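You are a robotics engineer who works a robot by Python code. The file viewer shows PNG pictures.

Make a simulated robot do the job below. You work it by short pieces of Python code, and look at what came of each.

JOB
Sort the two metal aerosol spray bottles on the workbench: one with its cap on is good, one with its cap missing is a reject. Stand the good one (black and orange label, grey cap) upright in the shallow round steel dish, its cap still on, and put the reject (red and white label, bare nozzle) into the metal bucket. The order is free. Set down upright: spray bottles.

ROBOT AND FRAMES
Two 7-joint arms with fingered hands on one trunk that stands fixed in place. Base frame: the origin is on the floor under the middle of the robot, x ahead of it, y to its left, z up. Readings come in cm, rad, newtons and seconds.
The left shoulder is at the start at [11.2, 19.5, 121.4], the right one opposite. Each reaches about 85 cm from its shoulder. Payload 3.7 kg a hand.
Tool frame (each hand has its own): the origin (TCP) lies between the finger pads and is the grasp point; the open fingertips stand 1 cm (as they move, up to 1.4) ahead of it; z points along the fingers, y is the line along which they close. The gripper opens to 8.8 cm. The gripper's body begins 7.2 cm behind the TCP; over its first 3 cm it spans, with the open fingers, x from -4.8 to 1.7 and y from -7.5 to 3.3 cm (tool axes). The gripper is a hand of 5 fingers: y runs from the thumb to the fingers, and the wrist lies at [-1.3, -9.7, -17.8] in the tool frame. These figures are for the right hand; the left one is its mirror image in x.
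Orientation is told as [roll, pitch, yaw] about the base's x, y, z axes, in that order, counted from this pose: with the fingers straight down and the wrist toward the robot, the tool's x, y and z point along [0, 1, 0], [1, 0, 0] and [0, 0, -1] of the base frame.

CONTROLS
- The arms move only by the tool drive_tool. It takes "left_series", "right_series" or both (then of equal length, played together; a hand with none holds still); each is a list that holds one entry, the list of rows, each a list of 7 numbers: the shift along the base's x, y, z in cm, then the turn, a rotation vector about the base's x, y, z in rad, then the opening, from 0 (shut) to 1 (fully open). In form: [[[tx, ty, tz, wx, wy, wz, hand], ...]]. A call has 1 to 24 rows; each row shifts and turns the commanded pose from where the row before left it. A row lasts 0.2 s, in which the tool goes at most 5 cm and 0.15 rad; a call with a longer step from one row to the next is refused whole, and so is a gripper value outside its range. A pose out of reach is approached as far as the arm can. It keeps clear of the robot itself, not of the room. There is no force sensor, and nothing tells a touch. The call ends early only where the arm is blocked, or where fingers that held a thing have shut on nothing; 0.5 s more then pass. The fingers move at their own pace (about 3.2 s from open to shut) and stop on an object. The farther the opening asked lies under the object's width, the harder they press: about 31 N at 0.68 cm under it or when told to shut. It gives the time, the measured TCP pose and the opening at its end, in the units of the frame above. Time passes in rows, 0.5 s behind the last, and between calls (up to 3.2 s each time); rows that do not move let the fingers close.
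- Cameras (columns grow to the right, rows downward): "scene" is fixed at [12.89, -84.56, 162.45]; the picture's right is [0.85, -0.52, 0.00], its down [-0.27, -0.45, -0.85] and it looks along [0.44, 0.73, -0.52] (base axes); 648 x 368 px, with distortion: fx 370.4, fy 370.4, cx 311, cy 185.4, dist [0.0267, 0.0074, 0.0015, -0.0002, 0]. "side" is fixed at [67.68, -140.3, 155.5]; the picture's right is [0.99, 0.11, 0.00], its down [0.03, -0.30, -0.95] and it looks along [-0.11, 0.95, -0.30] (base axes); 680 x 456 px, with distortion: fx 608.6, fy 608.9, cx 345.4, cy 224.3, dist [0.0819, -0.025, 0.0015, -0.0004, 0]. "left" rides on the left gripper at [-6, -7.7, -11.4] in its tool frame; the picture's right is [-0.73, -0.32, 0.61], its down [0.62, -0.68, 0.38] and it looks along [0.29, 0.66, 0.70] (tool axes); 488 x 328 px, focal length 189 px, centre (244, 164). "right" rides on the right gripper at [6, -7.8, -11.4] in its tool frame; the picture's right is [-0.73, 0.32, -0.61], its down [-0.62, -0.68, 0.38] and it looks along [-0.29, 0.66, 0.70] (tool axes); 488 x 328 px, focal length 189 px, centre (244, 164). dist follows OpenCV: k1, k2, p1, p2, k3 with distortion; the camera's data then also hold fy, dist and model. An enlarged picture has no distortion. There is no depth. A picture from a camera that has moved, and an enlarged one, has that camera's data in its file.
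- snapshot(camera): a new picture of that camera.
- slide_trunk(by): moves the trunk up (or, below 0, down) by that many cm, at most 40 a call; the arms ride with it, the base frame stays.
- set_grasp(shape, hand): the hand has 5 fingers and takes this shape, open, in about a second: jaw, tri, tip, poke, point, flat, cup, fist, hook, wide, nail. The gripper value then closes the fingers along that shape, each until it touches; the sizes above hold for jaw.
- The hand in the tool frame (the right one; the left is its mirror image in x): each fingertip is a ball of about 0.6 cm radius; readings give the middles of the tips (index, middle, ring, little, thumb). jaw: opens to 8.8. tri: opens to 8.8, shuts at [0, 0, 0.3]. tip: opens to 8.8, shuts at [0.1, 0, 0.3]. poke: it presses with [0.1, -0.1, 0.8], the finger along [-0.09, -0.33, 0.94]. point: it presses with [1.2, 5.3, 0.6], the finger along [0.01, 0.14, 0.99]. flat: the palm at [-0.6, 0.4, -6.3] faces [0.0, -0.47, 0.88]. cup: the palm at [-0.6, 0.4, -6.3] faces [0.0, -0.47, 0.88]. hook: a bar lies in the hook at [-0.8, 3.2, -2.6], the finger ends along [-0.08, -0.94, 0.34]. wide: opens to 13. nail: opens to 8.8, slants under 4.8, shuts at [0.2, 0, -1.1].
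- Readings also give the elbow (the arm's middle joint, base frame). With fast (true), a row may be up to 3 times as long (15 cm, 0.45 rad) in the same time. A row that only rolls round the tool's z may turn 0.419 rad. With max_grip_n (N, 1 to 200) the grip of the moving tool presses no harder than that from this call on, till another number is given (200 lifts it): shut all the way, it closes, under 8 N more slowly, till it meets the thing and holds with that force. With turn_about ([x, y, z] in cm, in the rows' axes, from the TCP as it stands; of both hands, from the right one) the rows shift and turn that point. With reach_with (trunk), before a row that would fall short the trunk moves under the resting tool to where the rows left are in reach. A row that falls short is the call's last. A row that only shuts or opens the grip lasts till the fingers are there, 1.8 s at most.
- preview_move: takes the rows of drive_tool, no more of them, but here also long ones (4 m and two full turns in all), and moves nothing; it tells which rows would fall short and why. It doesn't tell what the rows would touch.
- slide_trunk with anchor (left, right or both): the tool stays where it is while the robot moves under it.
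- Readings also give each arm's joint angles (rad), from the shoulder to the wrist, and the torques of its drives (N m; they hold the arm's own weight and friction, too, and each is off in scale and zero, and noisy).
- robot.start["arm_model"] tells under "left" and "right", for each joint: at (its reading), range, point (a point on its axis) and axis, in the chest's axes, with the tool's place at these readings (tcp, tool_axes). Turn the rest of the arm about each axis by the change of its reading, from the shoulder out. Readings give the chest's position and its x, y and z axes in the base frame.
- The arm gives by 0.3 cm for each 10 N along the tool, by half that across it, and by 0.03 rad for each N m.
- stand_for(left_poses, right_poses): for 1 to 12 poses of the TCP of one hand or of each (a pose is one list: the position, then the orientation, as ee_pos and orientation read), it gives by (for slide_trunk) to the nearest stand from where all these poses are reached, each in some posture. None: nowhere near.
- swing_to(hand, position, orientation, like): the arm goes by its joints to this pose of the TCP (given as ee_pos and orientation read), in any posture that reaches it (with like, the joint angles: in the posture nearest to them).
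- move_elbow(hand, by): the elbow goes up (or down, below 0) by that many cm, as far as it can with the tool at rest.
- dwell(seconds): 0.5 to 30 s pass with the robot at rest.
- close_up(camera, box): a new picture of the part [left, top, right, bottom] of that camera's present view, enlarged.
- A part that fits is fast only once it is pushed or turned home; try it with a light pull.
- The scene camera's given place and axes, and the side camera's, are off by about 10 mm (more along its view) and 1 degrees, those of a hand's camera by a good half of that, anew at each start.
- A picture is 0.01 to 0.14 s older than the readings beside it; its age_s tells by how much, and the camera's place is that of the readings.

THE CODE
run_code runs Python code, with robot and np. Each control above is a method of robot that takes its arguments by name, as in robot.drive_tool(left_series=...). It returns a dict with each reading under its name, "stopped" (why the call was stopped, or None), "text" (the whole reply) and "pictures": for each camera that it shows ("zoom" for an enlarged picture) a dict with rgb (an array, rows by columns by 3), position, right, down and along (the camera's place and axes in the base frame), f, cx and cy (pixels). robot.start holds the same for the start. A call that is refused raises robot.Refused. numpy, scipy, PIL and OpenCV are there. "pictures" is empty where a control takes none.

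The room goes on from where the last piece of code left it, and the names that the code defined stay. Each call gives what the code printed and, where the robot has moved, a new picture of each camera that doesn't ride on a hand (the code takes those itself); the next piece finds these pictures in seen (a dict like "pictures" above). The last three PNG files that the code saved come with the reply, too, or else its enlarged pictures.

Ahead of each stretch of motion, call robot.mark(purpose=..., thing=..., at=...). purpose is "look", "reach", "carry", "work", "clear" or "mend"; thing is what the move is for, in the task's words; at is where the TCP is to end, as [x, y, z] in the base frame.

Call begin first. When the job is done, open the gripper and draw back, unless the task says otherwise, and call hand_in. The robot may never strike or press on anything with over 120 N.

Request:
begin()

```text
The code runs in /workdir/runs/start0.
time_s: 0.0
left_ee_pos: [48.94, -8.93, 137.48]
left_orientation: [0.001, -0.001, 0.0]
left_finger_gap: 8.75
left_shape: jaw
left_fingertips: [[-0.51, 4.96, 0.15], [0.94, 5.0, 0.3], [2.31, 5.02, -0.05], [3.67, 4.92, -1.65], [0.01, -4.99, 0.1]]
left_joint angles: [2.464, 0.119, -1.311, 1.459, -1.562, 1.84, -1.794]
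left_joint torques: [10.54, 3.82, 4.84, -2.85, -0.34, -0.05, -0.02]
left_elbow: [36.55, 20.68, 143.4]
right_ee_pos: [26.52, -34.12, 143.11]
right_orientation: [0.001, 0.001, 0.0]
right_finger_gap: 8.78
right_shape: jaw
right_fingertips: [[0.5, 4.88, 0.16], [-0.96, 4.97, 0.28], [-2.25, 4.94, -0.02], [-3.65, 4.8, -1.59], [-0.02, -5.05, 0.11]]
right_joint angles: [0.855, 2.054, 0.557, 1.869, -0.911, 1.885, -2.594]
right_joint torques: [-1.74, 8.66, 3.1, -3.48, -0.29, -0.4, 0.07]
right_elbow: [3.27, -48.17, 136.31]
trunk travel left (down, up): [-23.3, 18.2]
chest position: [9.2, 0.05, 121.7]
chest axes: [[0.978, 0.0, -0.2087], [0.0, 1.0, 0.0], [0.2087, 0.0, 0.978]]
at 0 s; pictures: scene, side
```

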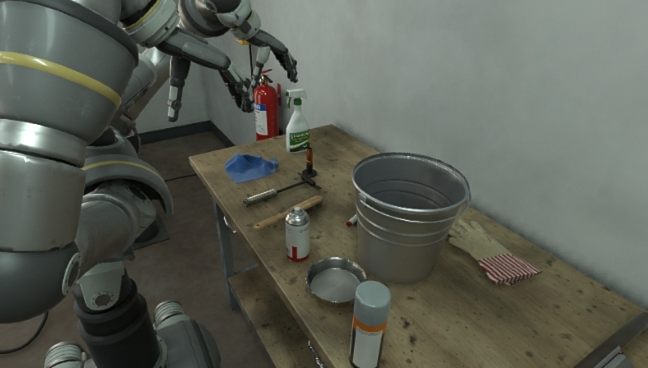

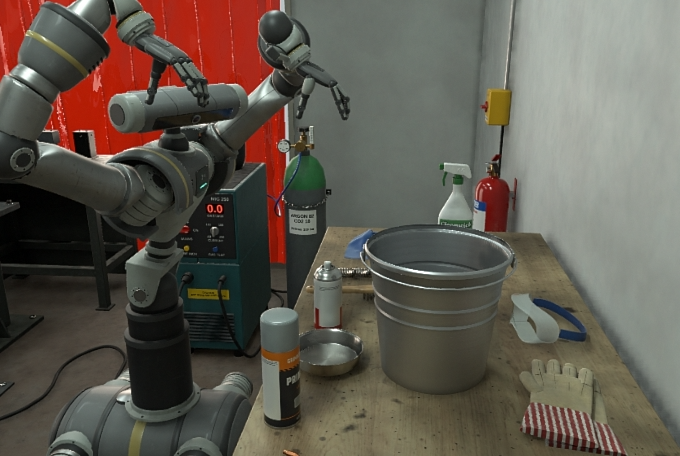

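```python
import numpy as np, json
from PIL import Image
print(robot.start.keys())
for k,v in robot.start['pictures'].items():
    print(k,{a:(b if a!='rgb' else b.shape) for a,b in v.items()})
print(json.dumps(robot.start['arm_model'],default=lambda x: np.array(x).tolist()))
z1=robot.close_up(camera='scene',box=[260,180,440,368])
z2=robot.close_up(camera='side',box=[230,240,410,450])
for z in (z1,z2):
    print({a:(b if a!='rgb' else b.shape) for a,b in z['pictures']['zoom'].items()})
```

```text
dict_keys(['stopped', 'text', 'time_s', 'left_ee_pos', 'left_orientation', 'left_finger_gap', 'left_shape', 'left_fingertips', 'left_joint angles', 'left_joint torques', 'left_elbow', 'right_ee_pos', 'right_orientation', 'right_finger_gap', 'right_shape', 'right_fingertips', 'right_joint angles', 'right_joint torques', 'right_elbow', 'trunk travel left (down, up)', 'chest position', 'chest axes', 'pictures', 'arm_model'])
scene {'position': array([ 12.89, -84.56, 162.45]), 'right': array([ 0.8544, -0.5196,  0.    ]), 'down': array([-0.2716, -0.4467, -0.8525]), 'along': array([ 0.4429,  0.7284, -0.5228]), 'f': 370.4, 'cx': 311.0, 'cy': 185.4, 'fy': 370.4, 'dist': array([ 0.0267,  0.0074,  0.0015, -0.0002,  0.    ]), 'model': 'radial', 'age_s': 0.081, 'rgb': (368, 648, 3)}
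right {'position': array([ 18.84, -28.22, 154.21]), 'right': array([ 0.3218, -0.7255,  0.6084]), 'down': array([-0.6808, -0.6239, -0.3838]), 'along': array([ 0.658 , -0.2907, -0.6947]), 'f': 189.2, 'cx': 244.0, 'cy': 164.0, 'age_s': 0.039, 'rgb': (328, 488, 3)}
left {'position': array([ 41.09, -15.01, 148.85]), 'right': array([-0.3233, -0.7259, -0.6071]), 'down': array([-0.6812,  0.6238, -0.3832]), 'along': array([ 0.6569,  0.2896, -0.6962]), 'f': 189.2, 'cx': 244.0, 'cy': 164.0, 'age_s': 0.029, 'rgb': (328, 488, 3)}
side {'position': array([  67.68, -140.3 ,  155.5 ]), 'right': array([0.9936, 0.1133, 0.    ]), 'down': array([ 0.0337, -0.2957, -0.9547]), 'along': array([-0.1082,  0.9485, -0.2976]), 'f': 608.6, 'cx': 345.4, 'cy': 224.3, 'fy': 608.9, 'dist': array([ 0.0819, -0.025 ,  0.0015, -0.0004,  0.    ]), 'model': 'radial', 'age_s': 0.128, 'rgb': (456, 680, 3)}
{"left": {"at": [2.46493, 0.11833, -1.30987, 1.45892, -1.56224, 1.8387, -1.79472], "range": [[-1.15192, 2.96706], [-0.40143, 2.56563], [-2.56563, 2.56563], [0.03491, 2.51327], [-2.86234, 2.86234], [-2.00713, 2.00713], [-3.00197, 3.00197]], "point": [[2.0, 12.5, 0.0], [2.0, 19.5, 0.0], [8.21, 20.68, 7.73], [22.31, 20.55, 26.52], [23.62, 11.98, 32.04], [22.38, -7.66, 39.04], [26.53, -7.66, 35.43]], "axis": [[0.0, -1.0, 0.0], [-0.7796, 0.0, 0.6263], [-0.6219, -0.118, -0.7742], [0.7723, -0.2561, -0.5813], [0.0595, 0.9403, -0.3352], [0.6391, 0.2221, 0.7364], [-0.7552, -0.0001, 0.6555]], "slides": [false, false, false, false, false, false, false], "tcp": [35.56, -8.92, 23.67], "tool_axes": [[-0.0002, 1.0, 0.0], [0.978, 0.0002, 0.2087], [0.2087, 0.0, -0.978]]}, "right": {"at": [0.85539, 2.05513, 0.55676, 1.86995, -0.91176, 1.88513, -2.59338], "range": [[-1.15192, 2.96706], [-0.40143, 2.56563], [-2.56563, 2.56563], [0.03491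, 2.51327], [-2.86234, 2.86234], [-2.00713, 2.00713], [-3.00197, 3.00197]], "point": [[2.0, -12.5, 0.0], [2.0, -19.5, 0.0], [-1.51, -28.34, 3.05], [-9.08, -48.22, 13.0], [-6.98, -45.66, 22.73], [-0.74, -35.3, 39.77], [3.41, -35.3, 36.17]], "axis": [[0.0, -1.0, 0.0], [-0.6559, 0.0, -0.7548], [-0.3514, -0.885, 0.3054], [-0.9137, 0.3953, 0.094], [0.2984, 0.4958, 0.8155], [-0.3416, 0.8533, -0.3939], [0.7553, -0.0001, -0.6553]], "slides": [false, false, false, false, false, false, false], "tcp": [12.44, -34.05, 24.4], "tool_axes": [[0.0, 1.0, -0.0002], [0.9779, 0.0, 0.2088], [0.2088, -0.0002, -0.9779]]}}
{'position': array([ 12.89, -84.56, 162.45]), 'right': array([ 0.8544, -0.5196,  0.    ]), 'down': array([-0.2716, -0.4467, -0.8525]), 'along': array([ 0.4429,  0.7284, -0.5228]), 'f': 739.5, 'cx': 246.3, 'cy': 10.9, 'age_s': 0.081, 'rgb': (372, 648, 3)}
{'position': array([  67.68, -140.3 ,  155.5 ]), 'right': array([0.9936, 0.1133, 0.    ]), 'down': array([ 0.0337, -0.2957, -0.9547]), 'along': array([-0.1082,  0.9485, -0.2976]), 'f': 1337.5, 'cx': 395.3, 'cy': -34.3, 'age_s': 0.128, 'rgb': (455, 680, 3)}
at 0 s; pictures: 002_zoom.png, 003_zoom.png
```

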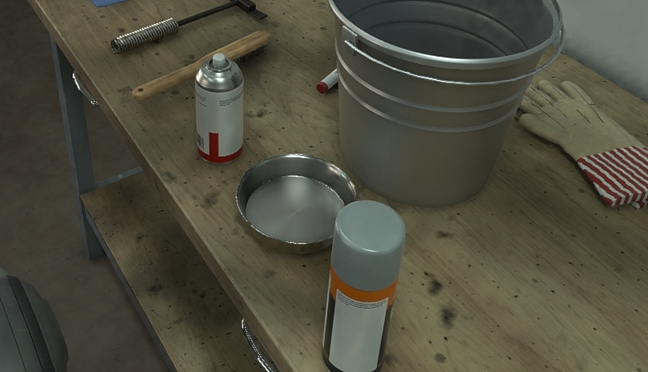

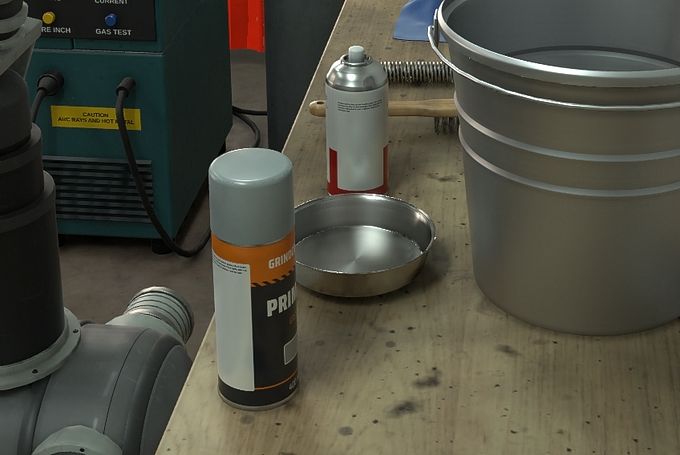

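```python
P={}
for c in ('left','right'):
    p=robot.snapshot(camera=c)['pictures'][c]; P[c]=p
    Image.fromarray(p['rgb']).resize((976,656),Image.LANCZOS).save(f'{c}0.png')
```

```text
at 0 s; pictures: left0.png, right0.png
```

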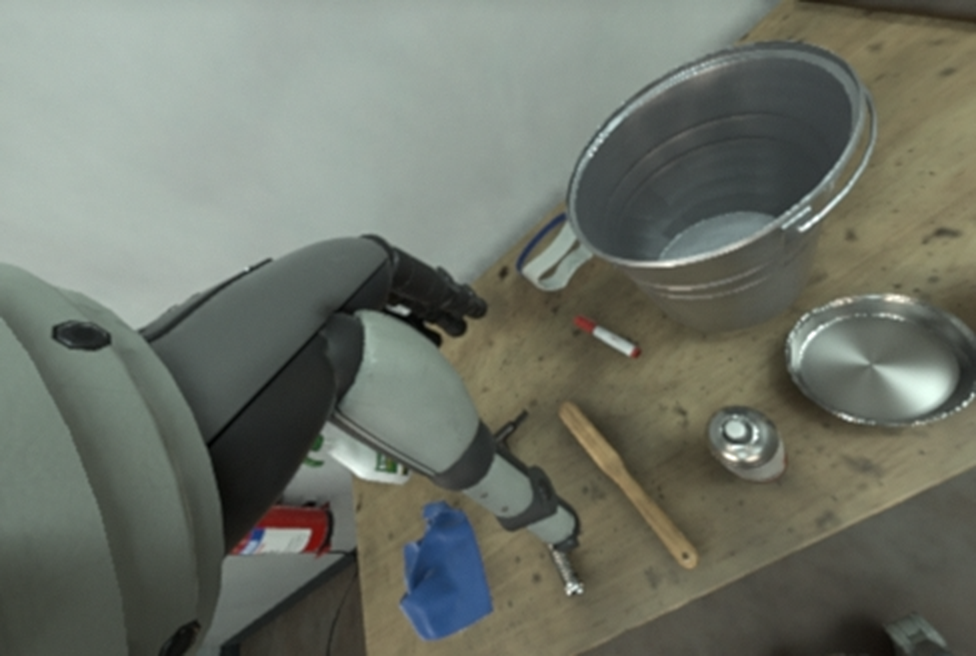

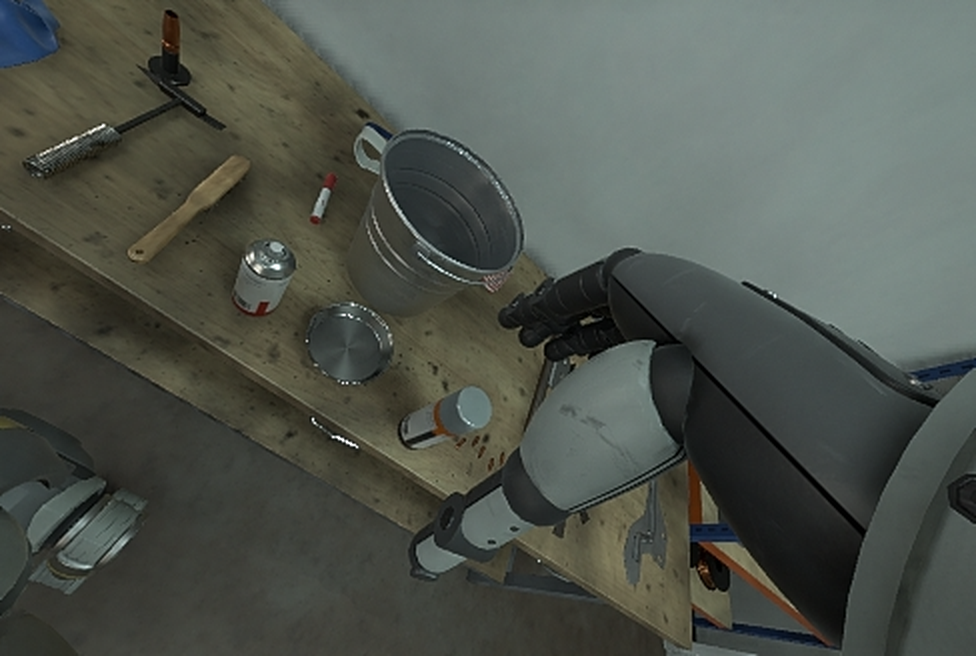

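```python
Z={}
def zoom(name,cam,box):
    z=robot.close_up(camera=cam,box=box)['pictures']['zoom']; Z[name]=z
    Image.fromarray(z['rgb']).save(name+'.png'); print(name,z['rgb'].shape,z['f'],z['cx'],z['cy'])
    return z
zoom('g_scene','scene',[290,268,466,368])
zoom('g_side','side',[190,300,390,435])
zoom('g_right','right',[180,180,262,235])
```

```text
g_scene (372, 648, 3) 1372.3 77.6 -301.0
g_side (455, 680, 3) 2079.9 527.5 -256.5
g_right (328, 488, 3) 1126.2 380.9 -94.9
at 0 s; pictures: g_scene.png, g_side.png, g_right.png
```

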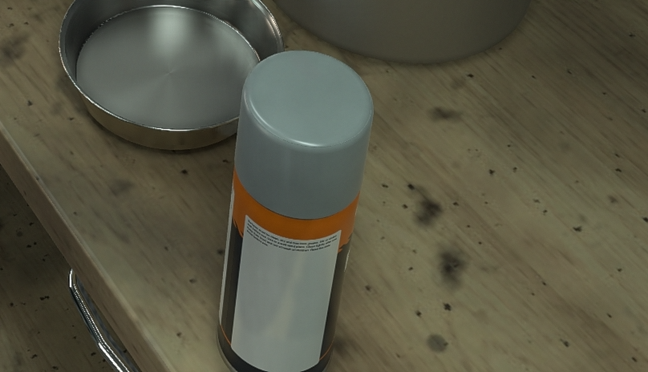

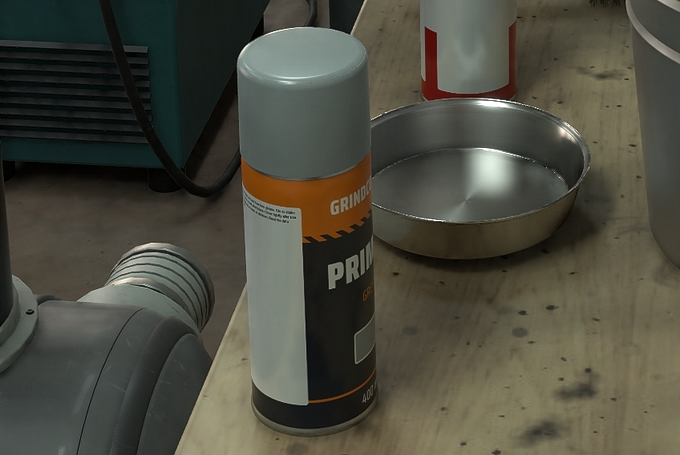

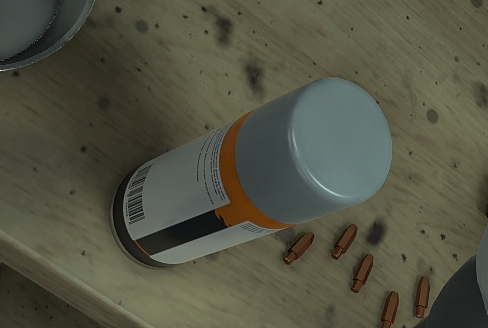

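```python
zoom('r_scene','scene',[250,200,374,270])
zoom('r_side','side',[270,255,390,335])
zoom('r_right','right',[95,110,177,165])
```

```text
r_scene (372, 648, 3) 1937.7 318.8 -72.9
r_side (455, 680, 3) 3454.2 427.1 -172.0
r_right (328, 488, 3) 1126.2 886.7 321.7
at 0 s; pictures: r_scene.png, r_side.png, r_right.png
```

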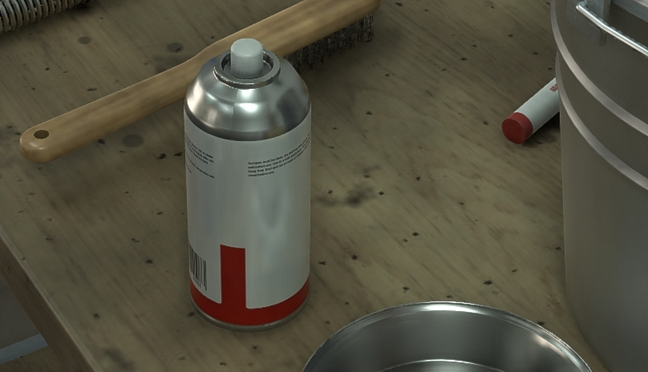

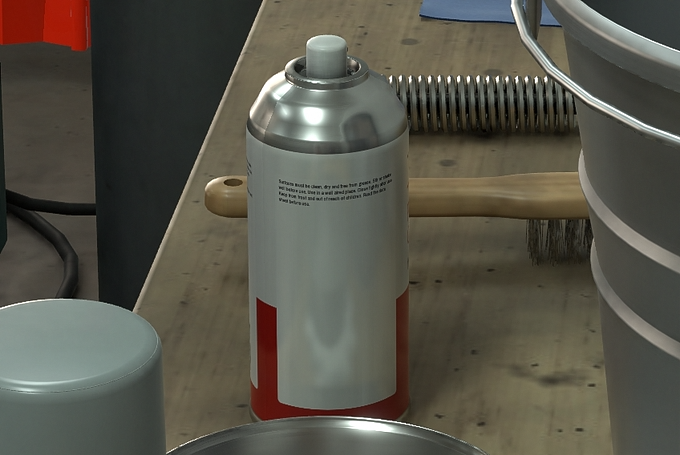

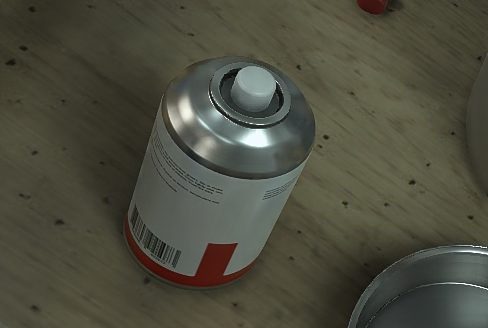

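```python
zoom('r_left','left',[332,193,414,248])
zoom('d_left','left',[376,142,488,218])
zoom('d_right','right',[134,144,216,199])
```

```text
r_left (328, 488, 3) 1126.2 -523.7 -172.2
d_left (328, 488, 3) 816.7 -565.1 94.9
d_right (328, 488, 3) 1126.2 654.6 119.4
at 0 s; pictures: r_left.png, d_left.png, d_right.png
```

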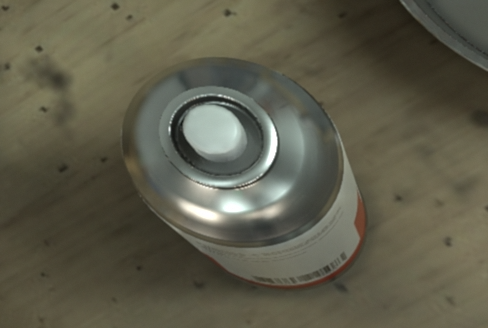

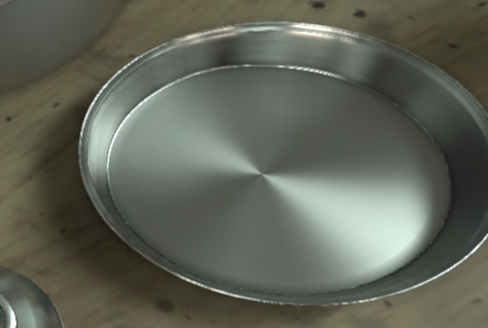

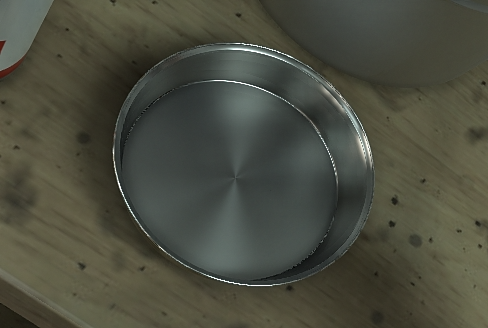

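```python
def ray(z,u,v):
    d=np.array(z['along'])+np.array(z['right'])*(u-z['cx'])/z['f']+np.array(z['down'])*(v-z['cy'])/z['f']
    return np.array(z['position'],float),d/np.linalg.norm(d)
def tri(obs):
    A=np.zeros((3,3));b=np.zeros(3)
    rs=[ray(Z[n],u,v) for n,u,v in obs]
    for o,d in rs:
        M=np.eye(3)-np.outer(d,d);A+=M;b+=M@o
    x=np.linalg.solve(A,b)
    return x.round(2),[round(float(np.linalg.norm(np.cross(x-o,d))),2) for o,d in rs]
def proj(z,X):
    d=np.array(X)-z['position']
    return np.stack([z['cx']+z['f']*(d@z['right'])/(d@z['along']),z['cy']+z['f']*(d@z['down'])/(d@z['along'])],-1)
print('dish c',tri([('g_scene',168,72),('g_side',467,201),('d_left',262,175),('d_right',236,179)]))
print('dish c hand',tri([('d_left',262,175),('d_right',236,179)]))
print('nozzle',tri([('r_scene',247,46),('r_side',326,42),('r_right',255,80),('r_left',210,128)]))
print('nozzle hand',tri([('r_right',255,80),('r_left',210,128)]))
print('cap',tri([('g_scene',309,97),('g_side',302,52),('g_right',342,135)]))
zoom('b_scene','scene',[290,140,550,290])
zoom('b_side','side',[300,215,580,400])
zoom('b_right','right',[140,55,300,162])
```

```text
dish c (array([ 51.92, -31.47,  92.63]), [0.34, 0.29, 0.44, 0.34])
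dish c hand (array([ 52.49, -31.7 ,  90.91]), [0.2, 0.2])
nozzle (array([ 49.94, -15.85, 107.55]), [0.56, 0.41, 0.49, 0.39])
nozzle hand (array([ 50.61, -15.56, 105.7 ]), [0.08, 0.08])
cap (array([ 46.63, -50.02, 110.9 ]), [0.42, 0.33, 0.33])
b_scene (372, 648, 3) 921.4 56.2 112.8
b_side (455, 680, 3) 1491.8 111.0 25.6
b_right (328, 488, 3) 577.2 317.2 333.3
at 0 s; pictures: b_scene.png, b_side.png, b_right.png
```

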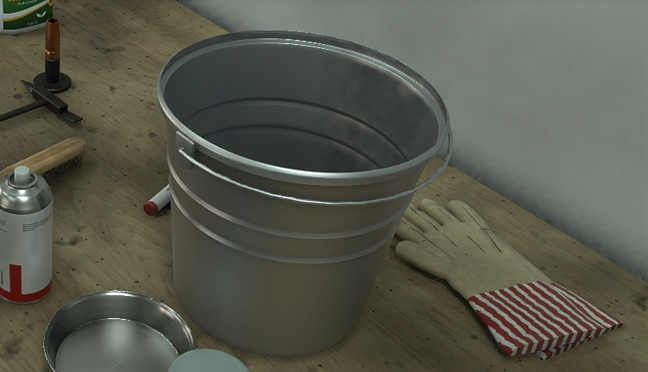

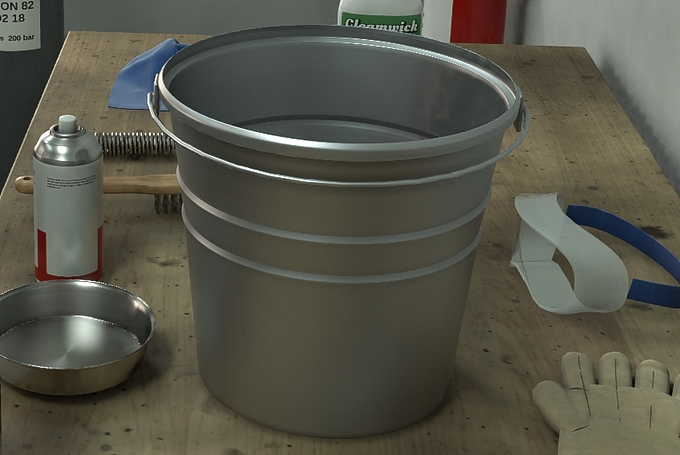

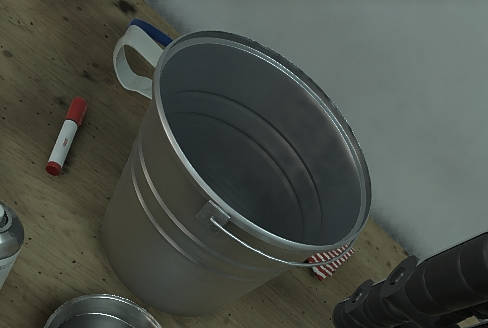

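```python
zoom('b_left','left',[240,10,488,177])
zoom('t_left','left',[260,150,460,290])
zoom('t_right','right',[50,60,220,180])
```

```text
b_left (328, 488, 3) 371.7 8.8 302.5
t_left (328, 488, 3) 443.3 -27.8 32.8
t_right (328, 488, 3) 517.2 541.9 284.3
at 0 s; pictures: b_left.png, t_left.png, t_right.png
```

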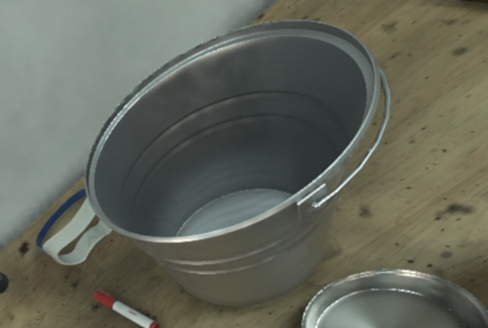

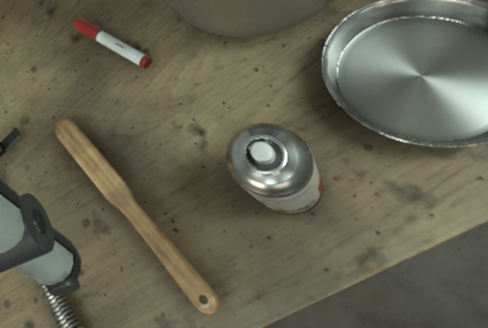

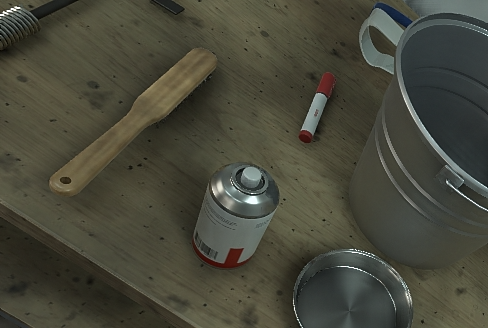

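```python
from scipy.spatial.transform import Rotation as Rot
from PIL import ImageDraw
R0=np.array([[0,1,0],[1,0,0],[0,0,-1]],float).T
def Rof(o): return Rot.from_euler('xyz',o).as_matrix()@R0
def oof(R): return Rot.from_matrix(R@R0.T).as_euler('xyz')
S=robot.start
tips={}
for h in ('left','right'):
    R=Rof(S[h+'_orientation']); tips[h]=np.array(S[h+'_ee_pos'])+np.array(S[h+'_fingertips'])@R.T
def over(name,pts,out=None,scale=1,r=2):
    im=Image.fromarray(Z[name]['rgb']); im=im.resize((im.width*scale,im.height*scale),Image.LANCZOS); d=ImageDraw.Draw(im)
    for u,v in np.atleast_2d(proj(Z[name],pts))*scale:
        d.ellipse([u-r,v-r,u+r,v+r],outline=(0,255,0))
    im.save(out or name+'_o.png')
zoom('fl_side','side',[270,55,390,135]);zoom('fr_side','side',[120,45,240,125]);zoom('f_scene','scene',[150,35,320,132])
allt=np.vstack([tips['left'],tips['right']])
for n in ('fl_side','fr_side','f_scene'):
    over(n,allt); print(n,proj(Z[n],allt).round(0).tolist())
```

```text
fl_side (455, 680, 3) 3456.5 427.0 958.8
fr_side (455, 680, 3) 3483.5 1276.2 1017.7
f_scene (372, 648, 3) 1419.4 613.3 575.4
fl_side [[457.0, 383.0], [462.0, 382.0], [466.0, 368.0], [467.0, 322.0], [200.0, 376.0], [-334.0, 299.0], [-346.0, 308.0], [-361.0, 303.0], [-384.0, 256.0], [-644.0, 295.0]]
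fr_side [[1306.0, 438.0], [1311.0, 436.0], [1316.0, 422.0], [1317.0, 376.0], [1048.0, 431.0], [509.0, 353.0], [497.0, 362.0], [482.0, 357.0], [458.0, 310.0], [197.0, 348.0]]
f_scene [[547.0, 191.0], [537.0, 188.0], [526.0, 176.0], [513.0, 146.0], [392.0, 214.0], [341.0, 290.0], [358.0, 304.0], [370.0, 307.0], [377.0, 279.0], [85.0, 344.0]]
at 0 s; pictures: fl_side_o.png, fr_side_o.png, f_scene_o.png
```

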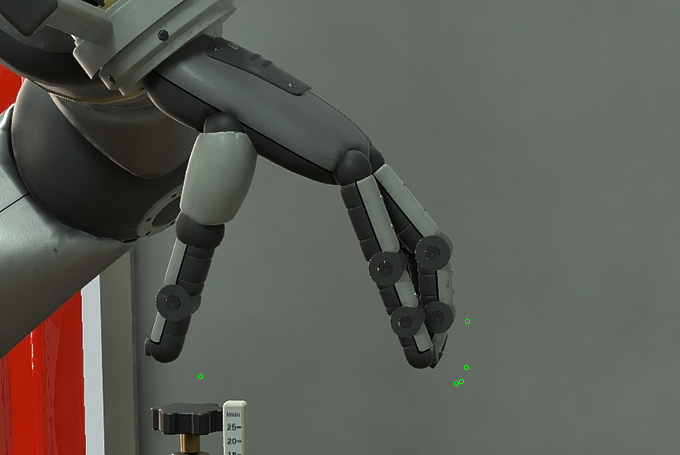

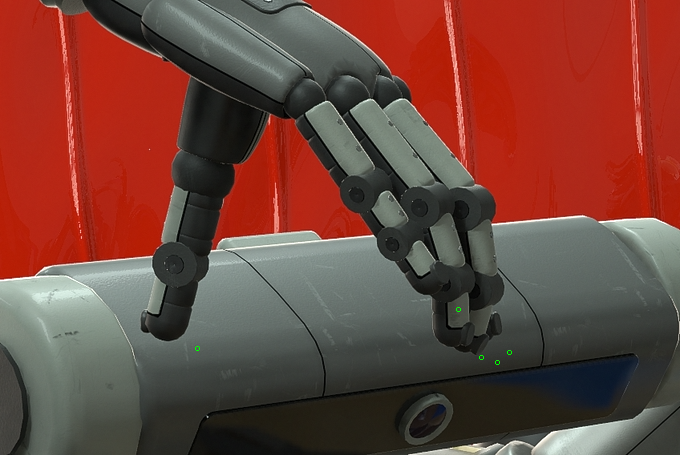

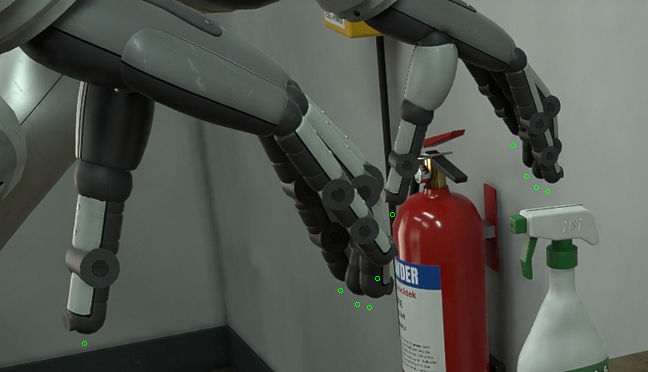

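```python
from scipy.optimize import least_squares
cams=['scene','side','left','right']
camof=lambda n:n.split('_')[1]
def corr(z,c6):
    Rr=Rot.from_rotvec(c6[3:]).as_matrix(); o=dict(z)
    o['position']=np.array(z['position'])+c6[:3]
    for k in ('right','down','along'): o[k]=Rr@np.array(z[k])
    return o
known=[('fl_side',tips['left'][4],165,347),('f_scene',tips['left'][4],396,193),('fl_side',tips['left'][0],420,353),('f_scene',tips['left'][0],552,171),
('fr_side',tips['right'][4],167,322),('f_scene',tips['right'][4],88,318),('fr_side',tips['right'][3],427,281),('f_scene',tips['right'][3],381,256),('fr_side',tips['right'][2],451,330),('f_scene',tips['right'][2],374,284)]
pts={'dishc':[('g_scene',168,72),('g_side',467,201),('d_left',262,175),('d_right',236,179)],
'noz':[('r_scene',247,46),('r_side',326,42),('r_right',255,80),('r_left',210,128)],
'cap':[('g_scene',309,97),('g_side',302,52),('g_right',342,135)],
'hole':[('r_scene',41,134),('r_side',233,182),('t_left',204,299),('t_right',65,180)],
'marker':[('r_scene',514,130),('t_left',147,63),('t_right',306,138)],
'spot':[('g_scene',451,263),('g_side',541,431),('g_right',254,78)],
}
circ={
'dishrim':([('d_left',u,v) for u,v in [(79,150),(108,82),(185,36),(275,22),(380,41),(470,98),(115,229),(200,283),(320,304),(430,276)]]+[('d_right',u,v) for u,v in [(113,150),(147,72),(230,43),(320,74),(374,175),(345,252),(265,286),(165,251)]]+[('g_side',u,v) for u,v in [(480,98),(400,109),(560,120),(591,158),(560,200),(465,222),(400,214)]]+[('r_scene',u,v) for u,v in [(445,301),(340,331),(550,334)]]+[('g_scene',u,v) for u,v in [(58,35),(90,103),(170,130),(225,123)]],[52,-31,95,7]),
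'bucketrim':([('b_scene',u,v) for u,v in [(158,90),(200,42),(280,30),(380,52),(449,120),(410,165),(330,178),(230,160),(176,123)]]+[('b_side',u,v) for u,v in [(157,82),(220,37),(330,25),(450,41),(521,98),(470,135),(360,148),(240,132)]]+[('b_right',u,v) for u,v in [(153,85),(205,31),(290,62),(350,130),(371,200),(320,249),(240,219),(180,150)]]+[('b_left',u,v) for u,v in [(85,185),(120,105),(200,44),(300,20),(380,80),(340,160),(260,217),(160,242)]],[71,-32,115,13]),
'gbase':([('g_side',u,v) for u,v in [(253,410),(275,429),(312,436),(350,428),(374,408)]]+[('g_right',u,v) for u,v in [(110,220),(120,248),(150,267)]],[46.6,-50,92,3.3]),
'gseam':([('g_side',u,v) for u,v in [(243,160),(270,175),(305,180),(345,173),(369,154)]]+[('g_scene',u,v) for u,v in [(236,172),(260,206),(305,219),(345,209)]]+[('g_right',u,v) for u,v in [(246,118),(235,155),(250,200),(285,223)]],[46.6,-50,105,3.3]),
'rbase':([('r_scene',u,v) for u,v in [(193,303),(215,324),(248,331),(285,323),(306,302)]]+[('r_right',u,v) for u,v in [(124,235),(145,272),(195,291),(235,280)]]+[('r_left',u,v) for u,v in [(366,220),(345,270),(300,289)]],[50,-15.8,92,3.3]),
'rseam':([('r_scene',u,v) for u,v in [(185,110),(205,131),(248,141),(290,132),(310,112)]]+[('r_side',u,v) for u,v in [(247,128),(280,148),(328,154),(380,147),(408,128)]]+[('r_right',u,v) for u,v in [(161,105),(180,150),(245,180),(300,168),(315,130)]]+[('r_left',u,v) for u,v in [(122,140),(160,215),(245,247),(325,215),(343,160),(300,88),(215,57),(150,80)]],[50,-15.8,103,3.3]),
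'bbase':([('b_side',u,v) for u,v in [(203,383),(250,421),(330,438),(400,428),(444,398)]]+[('b_scene',u,v) for u,v in [(200,332),(280,356),(340,343)]]+[('b_right',u,v) for u,v in [(102,245),(130,294),(195,317)]]+[('b_left',u,v) for u,v in [(230,307),(290,289),(200,298)]],[71,-32,92,9]),
}
pn=list(pts);cn=list(circ)
def unpack(x):
    C={c:x[6*i:6*i+6] for i,c in enumerate(cams)};k=24
    Pp={n:x[k+3*i:k+3*i+3] for i,n in enumerate(pn)};k+=3*len(pn)
    Cc={n:x[k+4*i:k+4*i+4] for i,n in enumerate(cn)}
    return C,Pp,Cc
th=np.linspace(0,2*np.pi,181)
def circle(c): return np.stack([c[0]+c[3]*np.cos(th),c[1]+c[3]*np.sin(th),np.full_like(th,c[2])],1)
def dpoly(q,p):
    a=q[:-1];b=q[1:];ab=b-a;t=np.clip(((p-a)*ab).sum(1)/(ab*ab).sum(1),0,1);e=p-(a+t[:,None]*ab);d=np.linalg.norm(e,axis=1);i=d.argmin()
    return d[i]*np.sign(ab[i,0]*e[i,1]-ab[i,1]*e[i,0])
def res(x):
    C,Pp,Cc=unpack(x);r=[]
    ZZ={n:corr(z,C[camof(n)]) for n,z in Z.items()}
    for c in cams:
        s=1 if c in('scene','side') else .55
        r+=list(C[c][:3]/(0.8*s))+list(C[c][3:]/(0.012*s))
    for n,X,u,v in known: r+=list((proj(ZZ[n],X)-[u,v])/3)
    for k in pn:
        for n,u,v in pts[k]: r+=list((proj(ZZ[n],Pp[k])-[u,v])/(3 if k in('spot','cap','marker') else 1.5))
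    for k in cn:
        cc=circle(Cc[k]);cache={}
        for n,u,v in circ[k][0]:
            if n not in cache: cache[n]=proj(ZZ[n],cc)
            r.append(dpoly(cache[n],np.array([u,v]))/2)
    r+=list((Cc['gbase'][:2]-Cc['gseam'][:2])/.05)+list((Pp['cap'][:2]-Cc['gseam'][:2])/.05)
    r+=list((Cc['rbase'][:2]-Cc['rseam'][:2])/.05)+list((Pp['noz'][:2]-Cc['rseam'][:2])/.05)
    r+=list((Cc['bbase'][:2]-Cc['bucketrim'][:2])/.05)+list((Pp['dishc'][:2]-Cc['dishrim'][:2])/.05)
    r+=[(Cc['gbase'][2]-Cc['rbase'][2])/.1,(Cc['gbase'][2]-Cc['bbase'][2])/.2]
    return np.array(r)
x0=np.concatenate([np.zeros(24)]+[tri(pts[k])[0] for k in pn]+[circ[k][1] for k in cn])
sol=least_squares(res,x0,loss='soft_l1')
C,Pp,Cc=unpack(sol.x)
np.set_printoptions(precision=3,suppress=True)
print(sol.cost,np.abs(sol.fun).max(),len(sol.fun));print(C);print(Pp);print(Cc)
sd=np.sqrt(np.diag(np.linalg.inv(sol.jac.T@sol.jac)));print(unpack(sd)[1:])
```

```text
23.40769283579271 1.4530898193006543 235
{'scene': array([-0.146,  0.096, -0.339, -0.012, -0.006,  0.005]), 'side': array([ 0.228, -1.162,  0.028, -0.008,  0.002, -0.01 ]), 'left': array([-0.212,  0.149,  0.546, -0.004, -0.006, -0.   ]), 'right': array([ 0.163, -0.036,  0.063,  0.005, -0.   , -0.008])}
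{'dishc': array([ 52.62 , -31.772,  91.246]), 'noz': array([ 50.713, -15.664, 106.09 ]), 'cap': array([ 47.2  , -50.358, 109.866]), 'hole': array([44.671, -2.442, 94.076]), 'marker': array([ 70.673, -12.384,  90.854]), 'spot': array([ 59.173, -52.033,  90.187])}
{'dishrim': array([ 52.635, -31.765,  94.188,   7.446]), 'bucketrim': array([ 73.951, -30.243, 115.836,  13.943]), 'gbase': array([ 47.19 , -50.365,  90.104,   3.23 ]), 'gseam': array([ 47.198, -50.366, 104.705,   3.239]), 'rbase': array([ 50.705, -15.68 ,  90.069,   3.221]), 'rseam': array([ 50.71 , -15.684, 102.637,   3.189]), 'bbase': array([ 73.935, -30.234,  90.163,  10.292])}
({'dishc': array([0.148, 0.227, 0.25 ]), 'noz': array([0.116, 0.242, 0.18 ]), 'cap': array([0.153, 0.198, 0.217]), 'hole': array([0.138, 0.318, 0.248]), 'marker': array([0.387, 0.442, 0.513]), 'spot': array([0.228, 0.265, 0.314])}, {'dishrim': array([0.145, 0.224, 0.229, 0.039]), 'bucketrim': array([0.187, 0.239, 0.177, 0.079]), 'gbase': array([0.157, 0.197, 0.26 , 0.095]), 'gseam': array([0.149, 0.194, 0.222, 0.077]), 'rbase': array([0.129, 0.254, 0.257, 0.064]), 'rseam': array([0.118, 0.245, 0.191, 0.026]), 'bbase': array([0.192, 0.242, 0.285, 0.134])})
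at 0 s; pictures: none, as the robot has not moved
```

```python
zoom('hl_side','side',[200,0,400,135]);zoom('hr_side','side',[0,0,260,175]);zoom('h_scene','scene',[60,0,320,148])
def ZC(n): return corr(Z[n],C[camof(n)])
def overc(name,pts,out=None,scale=1,r=2,col=(0,255,0)):
    im=Image.fromarray(Z[name]['rgb']); im=im.resize((int(im.width*scale),int(im.height*scale)),Image.LANCZOS); d=ImageDraw.Draw(im)
    for u,v in np.atleast_2d(proj(ZC(name),pts))*scale:
        d.ellipse([u-r,v-r,u+r,v+r],outline=col)
    im.save(out or name+'_o.png')
AM=S['arm_model']
def fk(h,q,cp=S['chest position'],ca=S['chest axes']):
    m=AM[h];R=np.eye(3);t=np.zeros(3);J=[];A=[]
    for i in range(7):
        p=np.array(m['point'][i]);a=np.array(m['axis'][i]);a=a/np.linalg.norm(a)
        J.append(R@p+t);A.append(R@a)
        Ri=Rot.from_rotvec(a*(q[i]-m['at'][i])).as_matrix()
        t=t+R@(p-Ri@p);R=R@Ri
    Rc=np.array(ca).T;cp=np.array(cp)
    return cp+Rc@(R@np.array(m['tcp'])+t),Rc@R@np.array(m['tool_axes']).T,cp+np.array(J)@Rc.T,np.array(A)@Rc.T
JJ=[]
for h in('left','right'):
    p,R,J,A=fk(h,S[h+'_joint angles']);print(h,p,oof(R),'\n',J,np.linalg.norm(np.diff(J,axis=0),axis=1));JJ+=list(J)+[p]
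JJ+=[P['left']['position'],P['right']['position']]
for n in('hl_side','hr_side','h_scene'): overc(n,np.array(JJ),scale=1.5,r=3)
```

```text
hl_side (455, 680, 3) 2079.0 493.7 758.7
hr_side (455, 680, 3) 1597.6 893.6 582.5
h_scene (372, 648, 3) 935.2 625.0 465.7
left [ 48.96   -8.809 137.368] [0.001 0.002 0.003] 
 [[ 11.156  12.55  121.283]
 [ 11.156  19.55  121.283]
 [ 18.848  20.737 127.539]
 [ 36.576  20.622 142.954]
 [ 39.024  12.052 148.072]
 [ 39.303  -7.591 155.167]
 [ 42.601  -7.579 150.765]] [ 7.     9.986 23.493 10.278 20.887  5.501]
right [ 26.469 -34.007 142.97 ] [ 0.002 -0.     0.002] 
 [[ 11.156 -12.45  121.283]
 [ 11.156 -19.45  121.283]
 [  8.367 -28.295 124.991]
 [  3.058 -48.189 136.286]
 [  7.139 -45.642 145.369]
 [ 16.79  -35.303 160.751]
 [ 20.097 -35.29  156.364]] [ 7.     9.988 23.485 10.278 20.896  5.494]
at 0 s; pictures: hl_side_o.png, hr_side_o.png, h_scene_o.png
```

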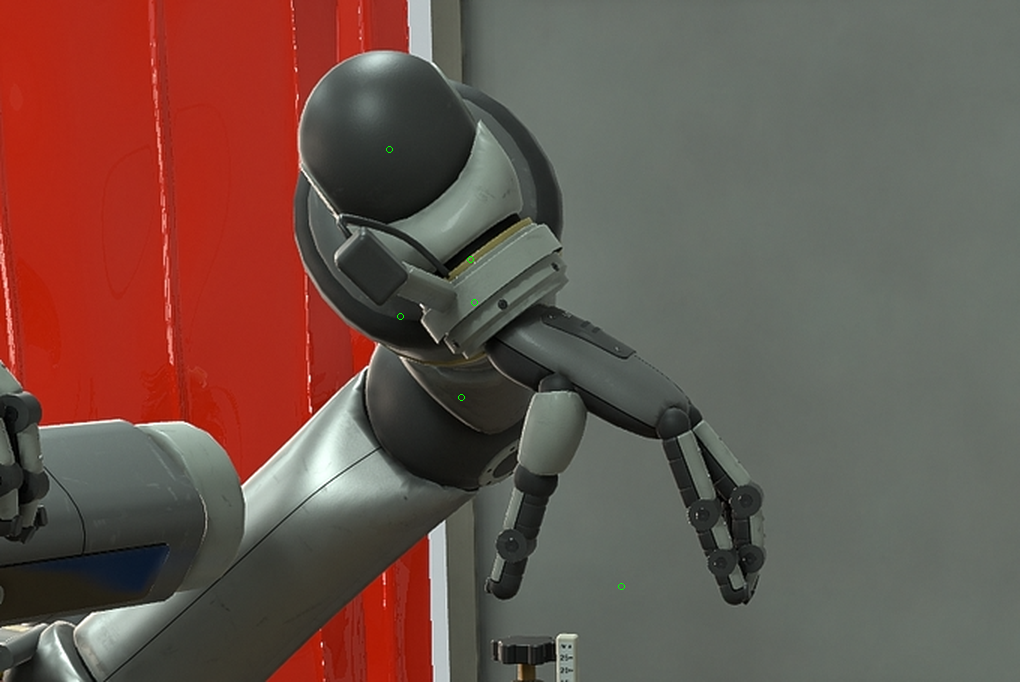

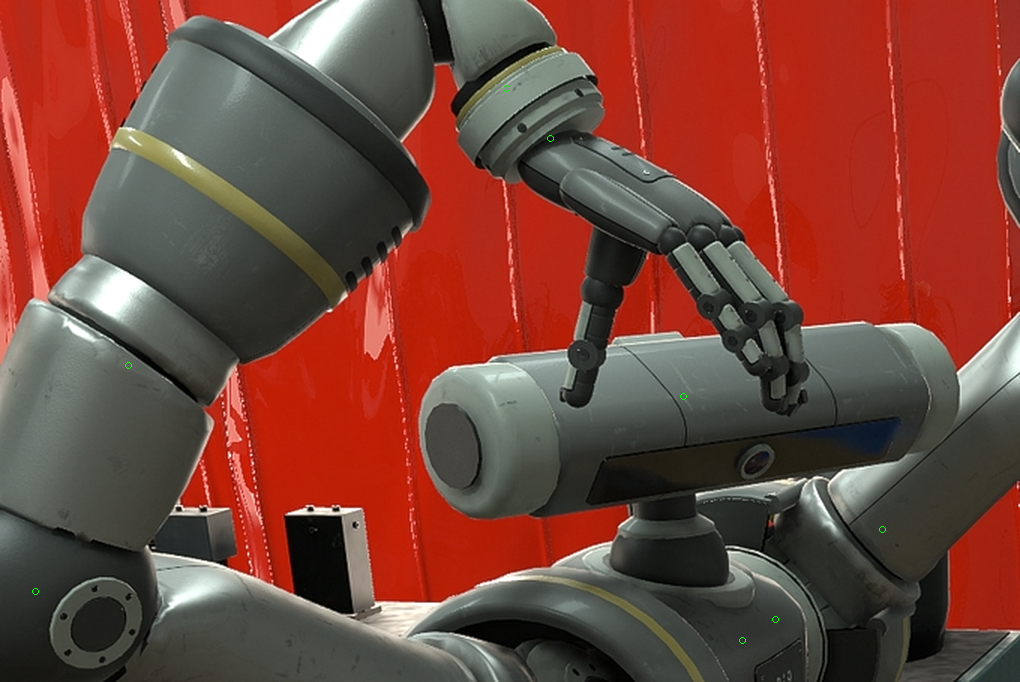

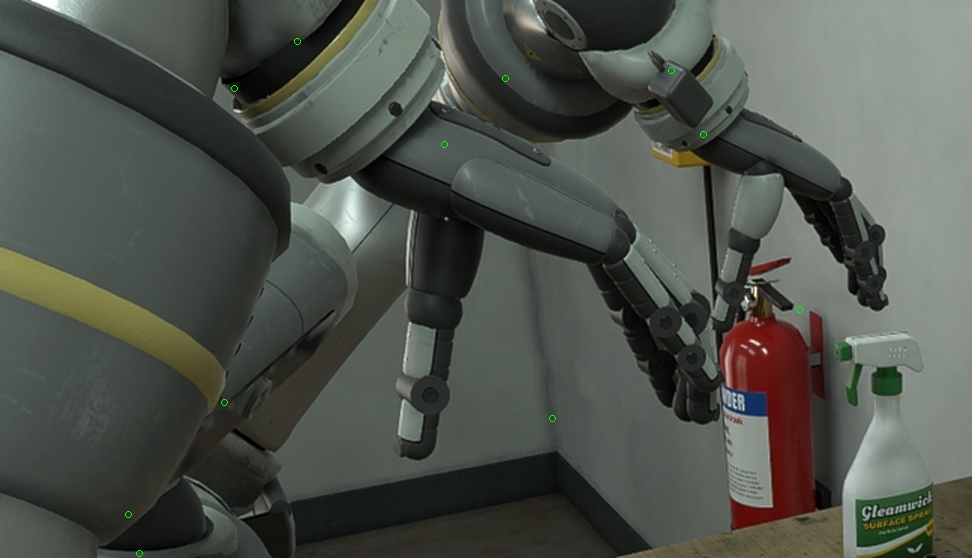

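```python
def fitcirc(obs,c0,fixxy=None):
    def r(c):
        out=[dpoly(proj(ZC(n),circle(c)),np.array([u,v])) for n,u,v in obs]
        if fixxy is not None: out+=list((c[:2]-fixxy)/.02)
        return np.array(out)
    s=least_squares(r,c0);return s.x,np.abs(s.fun).max()
print('dish floor',fitcirc([('d_left',u,v) for u,v in [(107,165),(140,102),(250,66),(340,77),(452,190),(400,270)]]+[('d_right',u,v) for u,v in [(220,80),(160,97),(300,113),(337,185),(310,255)]]+[('g_side',u,v) for u,v in [(470,147),(400,160),(550,167)]]+[('g_scene',u,v) for u,v in [(160,6),(90,33),(77,65),(235,27)]],[52.6,-31.8,91,6.4]))
print('bucket floor',fitcirc([('b_left',u,v) for u,v in [(177,234),(190,215),(215,199),(255,189),(290,193)]],[74,-30.2,91,10],fixxy=Cc['bbase'][:2]))
p0=np.array(S['right_ee_pos'])
rows=[list(np.array([50.7,-15.0,112])-p0)+[0,0,0,1],[0,0,-10.7,0,0,0,1],[0,0,30,0,0,0,1],[26.3,-15.5,0,0,0,0,1],[0,0,-29,0,0,0,1]]
r=robot.preview_move(right_series=[rows]);print({k:v for k,v in r.items()})
print(robot.stand_for(right_poses=[[50.7,-15,101.3,0,0,0],[77,-30.5,131,0,0,0],[77,-30.5,102,0,0,0]]))
zoom('bf_left','left',[315,90,400,147])
```

```text
dish floor (array([ 52.575, -31.762,  91.361,   6.347]), np.float64(1.8382573328509653))
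bucket floor (array([ 73.936, -30.232,  90.988,  10.07 ]), np.float64(1.0830219021497052))
{'stopped': None, 'text': 'right hand would fall short: row 3, 4, 5 (row 3: the arm would meet the other arm; short by 4.0 cm and 0.0 rad; another posture of the arm reaches the last pose; with reach_with the robot looks for a place from which the rows are in reach)\nright fingertips at the last pose, as now bent (base frame): [[81.9, -29.9, 102.0], [82.0, -31.3, 101.9], [82.0, -32.7, 102.2], [81.8, -34.0, 103.8], [72.0, -30.4, 102.1]]', 'right hand would fall short': 'row 3, 4, 5 (row 3: the arm would meet the other arm; short by 4.0 cm and 0.0 rad; another posture of the arm reaches the last pose; with reach_with the robot looks for a place from which the rows are in reach)', 'right fingertips at the last pose, as now bent (base frame)': [[81.9, -29.9, 102.0], [82.0, -31.3, 101.9], [82.0, -32.7, 102.2], [81.8, -34.0, 103.8], [72.0, -30.4, 102.1]], 'pictures': {}}
{'stopped': None, 'text': 'by: None', 'by': None, 'pictures': {}}
bf_left (328, 488, 3) 1086.4 -407.6 425.2
at 0 s; pictures: scene, side, bf_left.png
```

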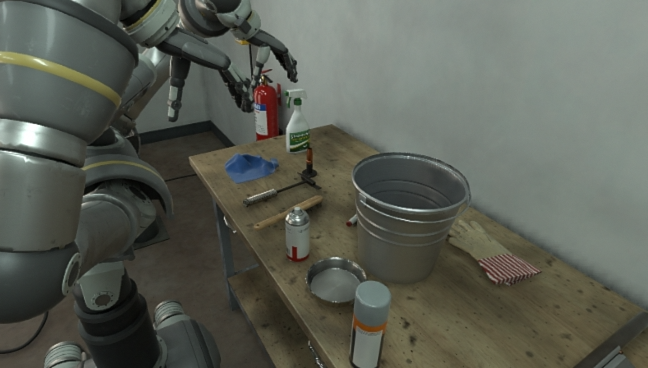

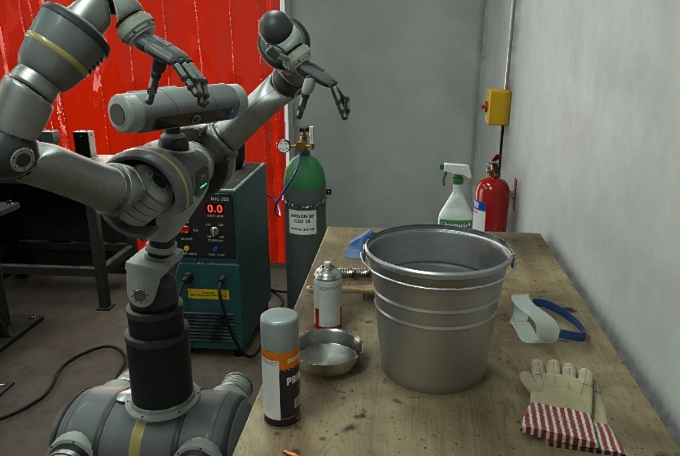

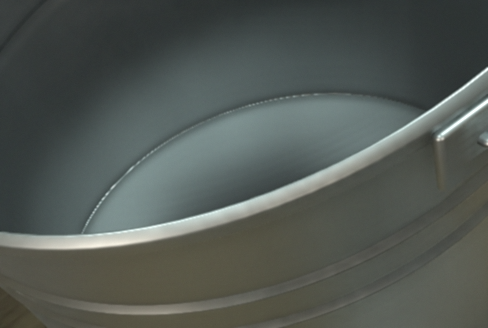

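```python
for pose in [[50.7,-15,101.3,0,0,0],[77,-30.5,131,0,0,0],[77,-30.5,102,0,0,0],[74,-30.5,131,0,0,0],[71,-30.5,131,0,0,0],[77,-30.5,120,0,0,0],[80,-30.5,102,0,0,0],[83,-30.5,102,0,0,0],[86,-30.5,102,0,0,0],[90,-30.5,102,0,0,0],[95,-30.5,102,0,0,0],[70,-30.5,145,0,0,0],[65,-30.5,150,0,0,0],[60,-30.5,160,0,0,0]]:
    print(pose,robot.stand_for(right_poses=[pose])['text'])
def prev(poses,p=None,R=None,hand='right',show=True):
    p=np.array(S[hand+'_ee_pos']) if p is None else np.array(p);R=Rof(S[hand+'_orientation']) if R is None else R
    rows=[]
    for q,Rq in poses:
        rows.append(list(np.array(q)-p)+list(Rot.from_matrix(Rq@R.T).as_rotvec())+[1]);p=np.array(q);R=Rq
    t=robot.preview_move(**{hand+'_series':[rows]})['text'].split('\n')[0]
    if show: print(t)
    return t
prev([([50.7,-15,112],R0),([50.7,-15,101.3],R0),([52,-18,118],R0),([56,-26,129],R0),([72,-30,130],R0),([75,-30.5,122],R0),([77,-30.5,112],R0),([77,-30.5,102],R0)])
```

```text
[50.7, -15, 101.3, 0, 0, 0] by: 0.0
[77, -30.5, 131, 0, 0, 0] by: None
[77, -30.5, 102, 0, 0, 0] by: -10.0
[74, -30.5, 131, 0, 0, 0] by: -10.0
[71, -30.5, 131, 0, 0, 0] by: -10.0
[77, -30.5, 120, 0, 0, 0] by: -10.0
[80, -30.5, 102, 0, 0, 0] by: -20.0
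[83, -30.5, 102, 0, 0, 0] by: -20.0
[86, -30.5, 102, 0, 0, 0] by: -20.0
[90, -30.5, 102, 0, 0, 0] by: -20.0
[95, -30.5, 102, 0, 0, 0] by: None
[70, -30.5, 145, 0, 0, 0] by: None
[65, -30.5, 150, 0, 0, 0] by: None
[60, -30.5, 160, 0, 0, 0] by: None
every row is in reach
at 0 s; pictures: scene, side
```

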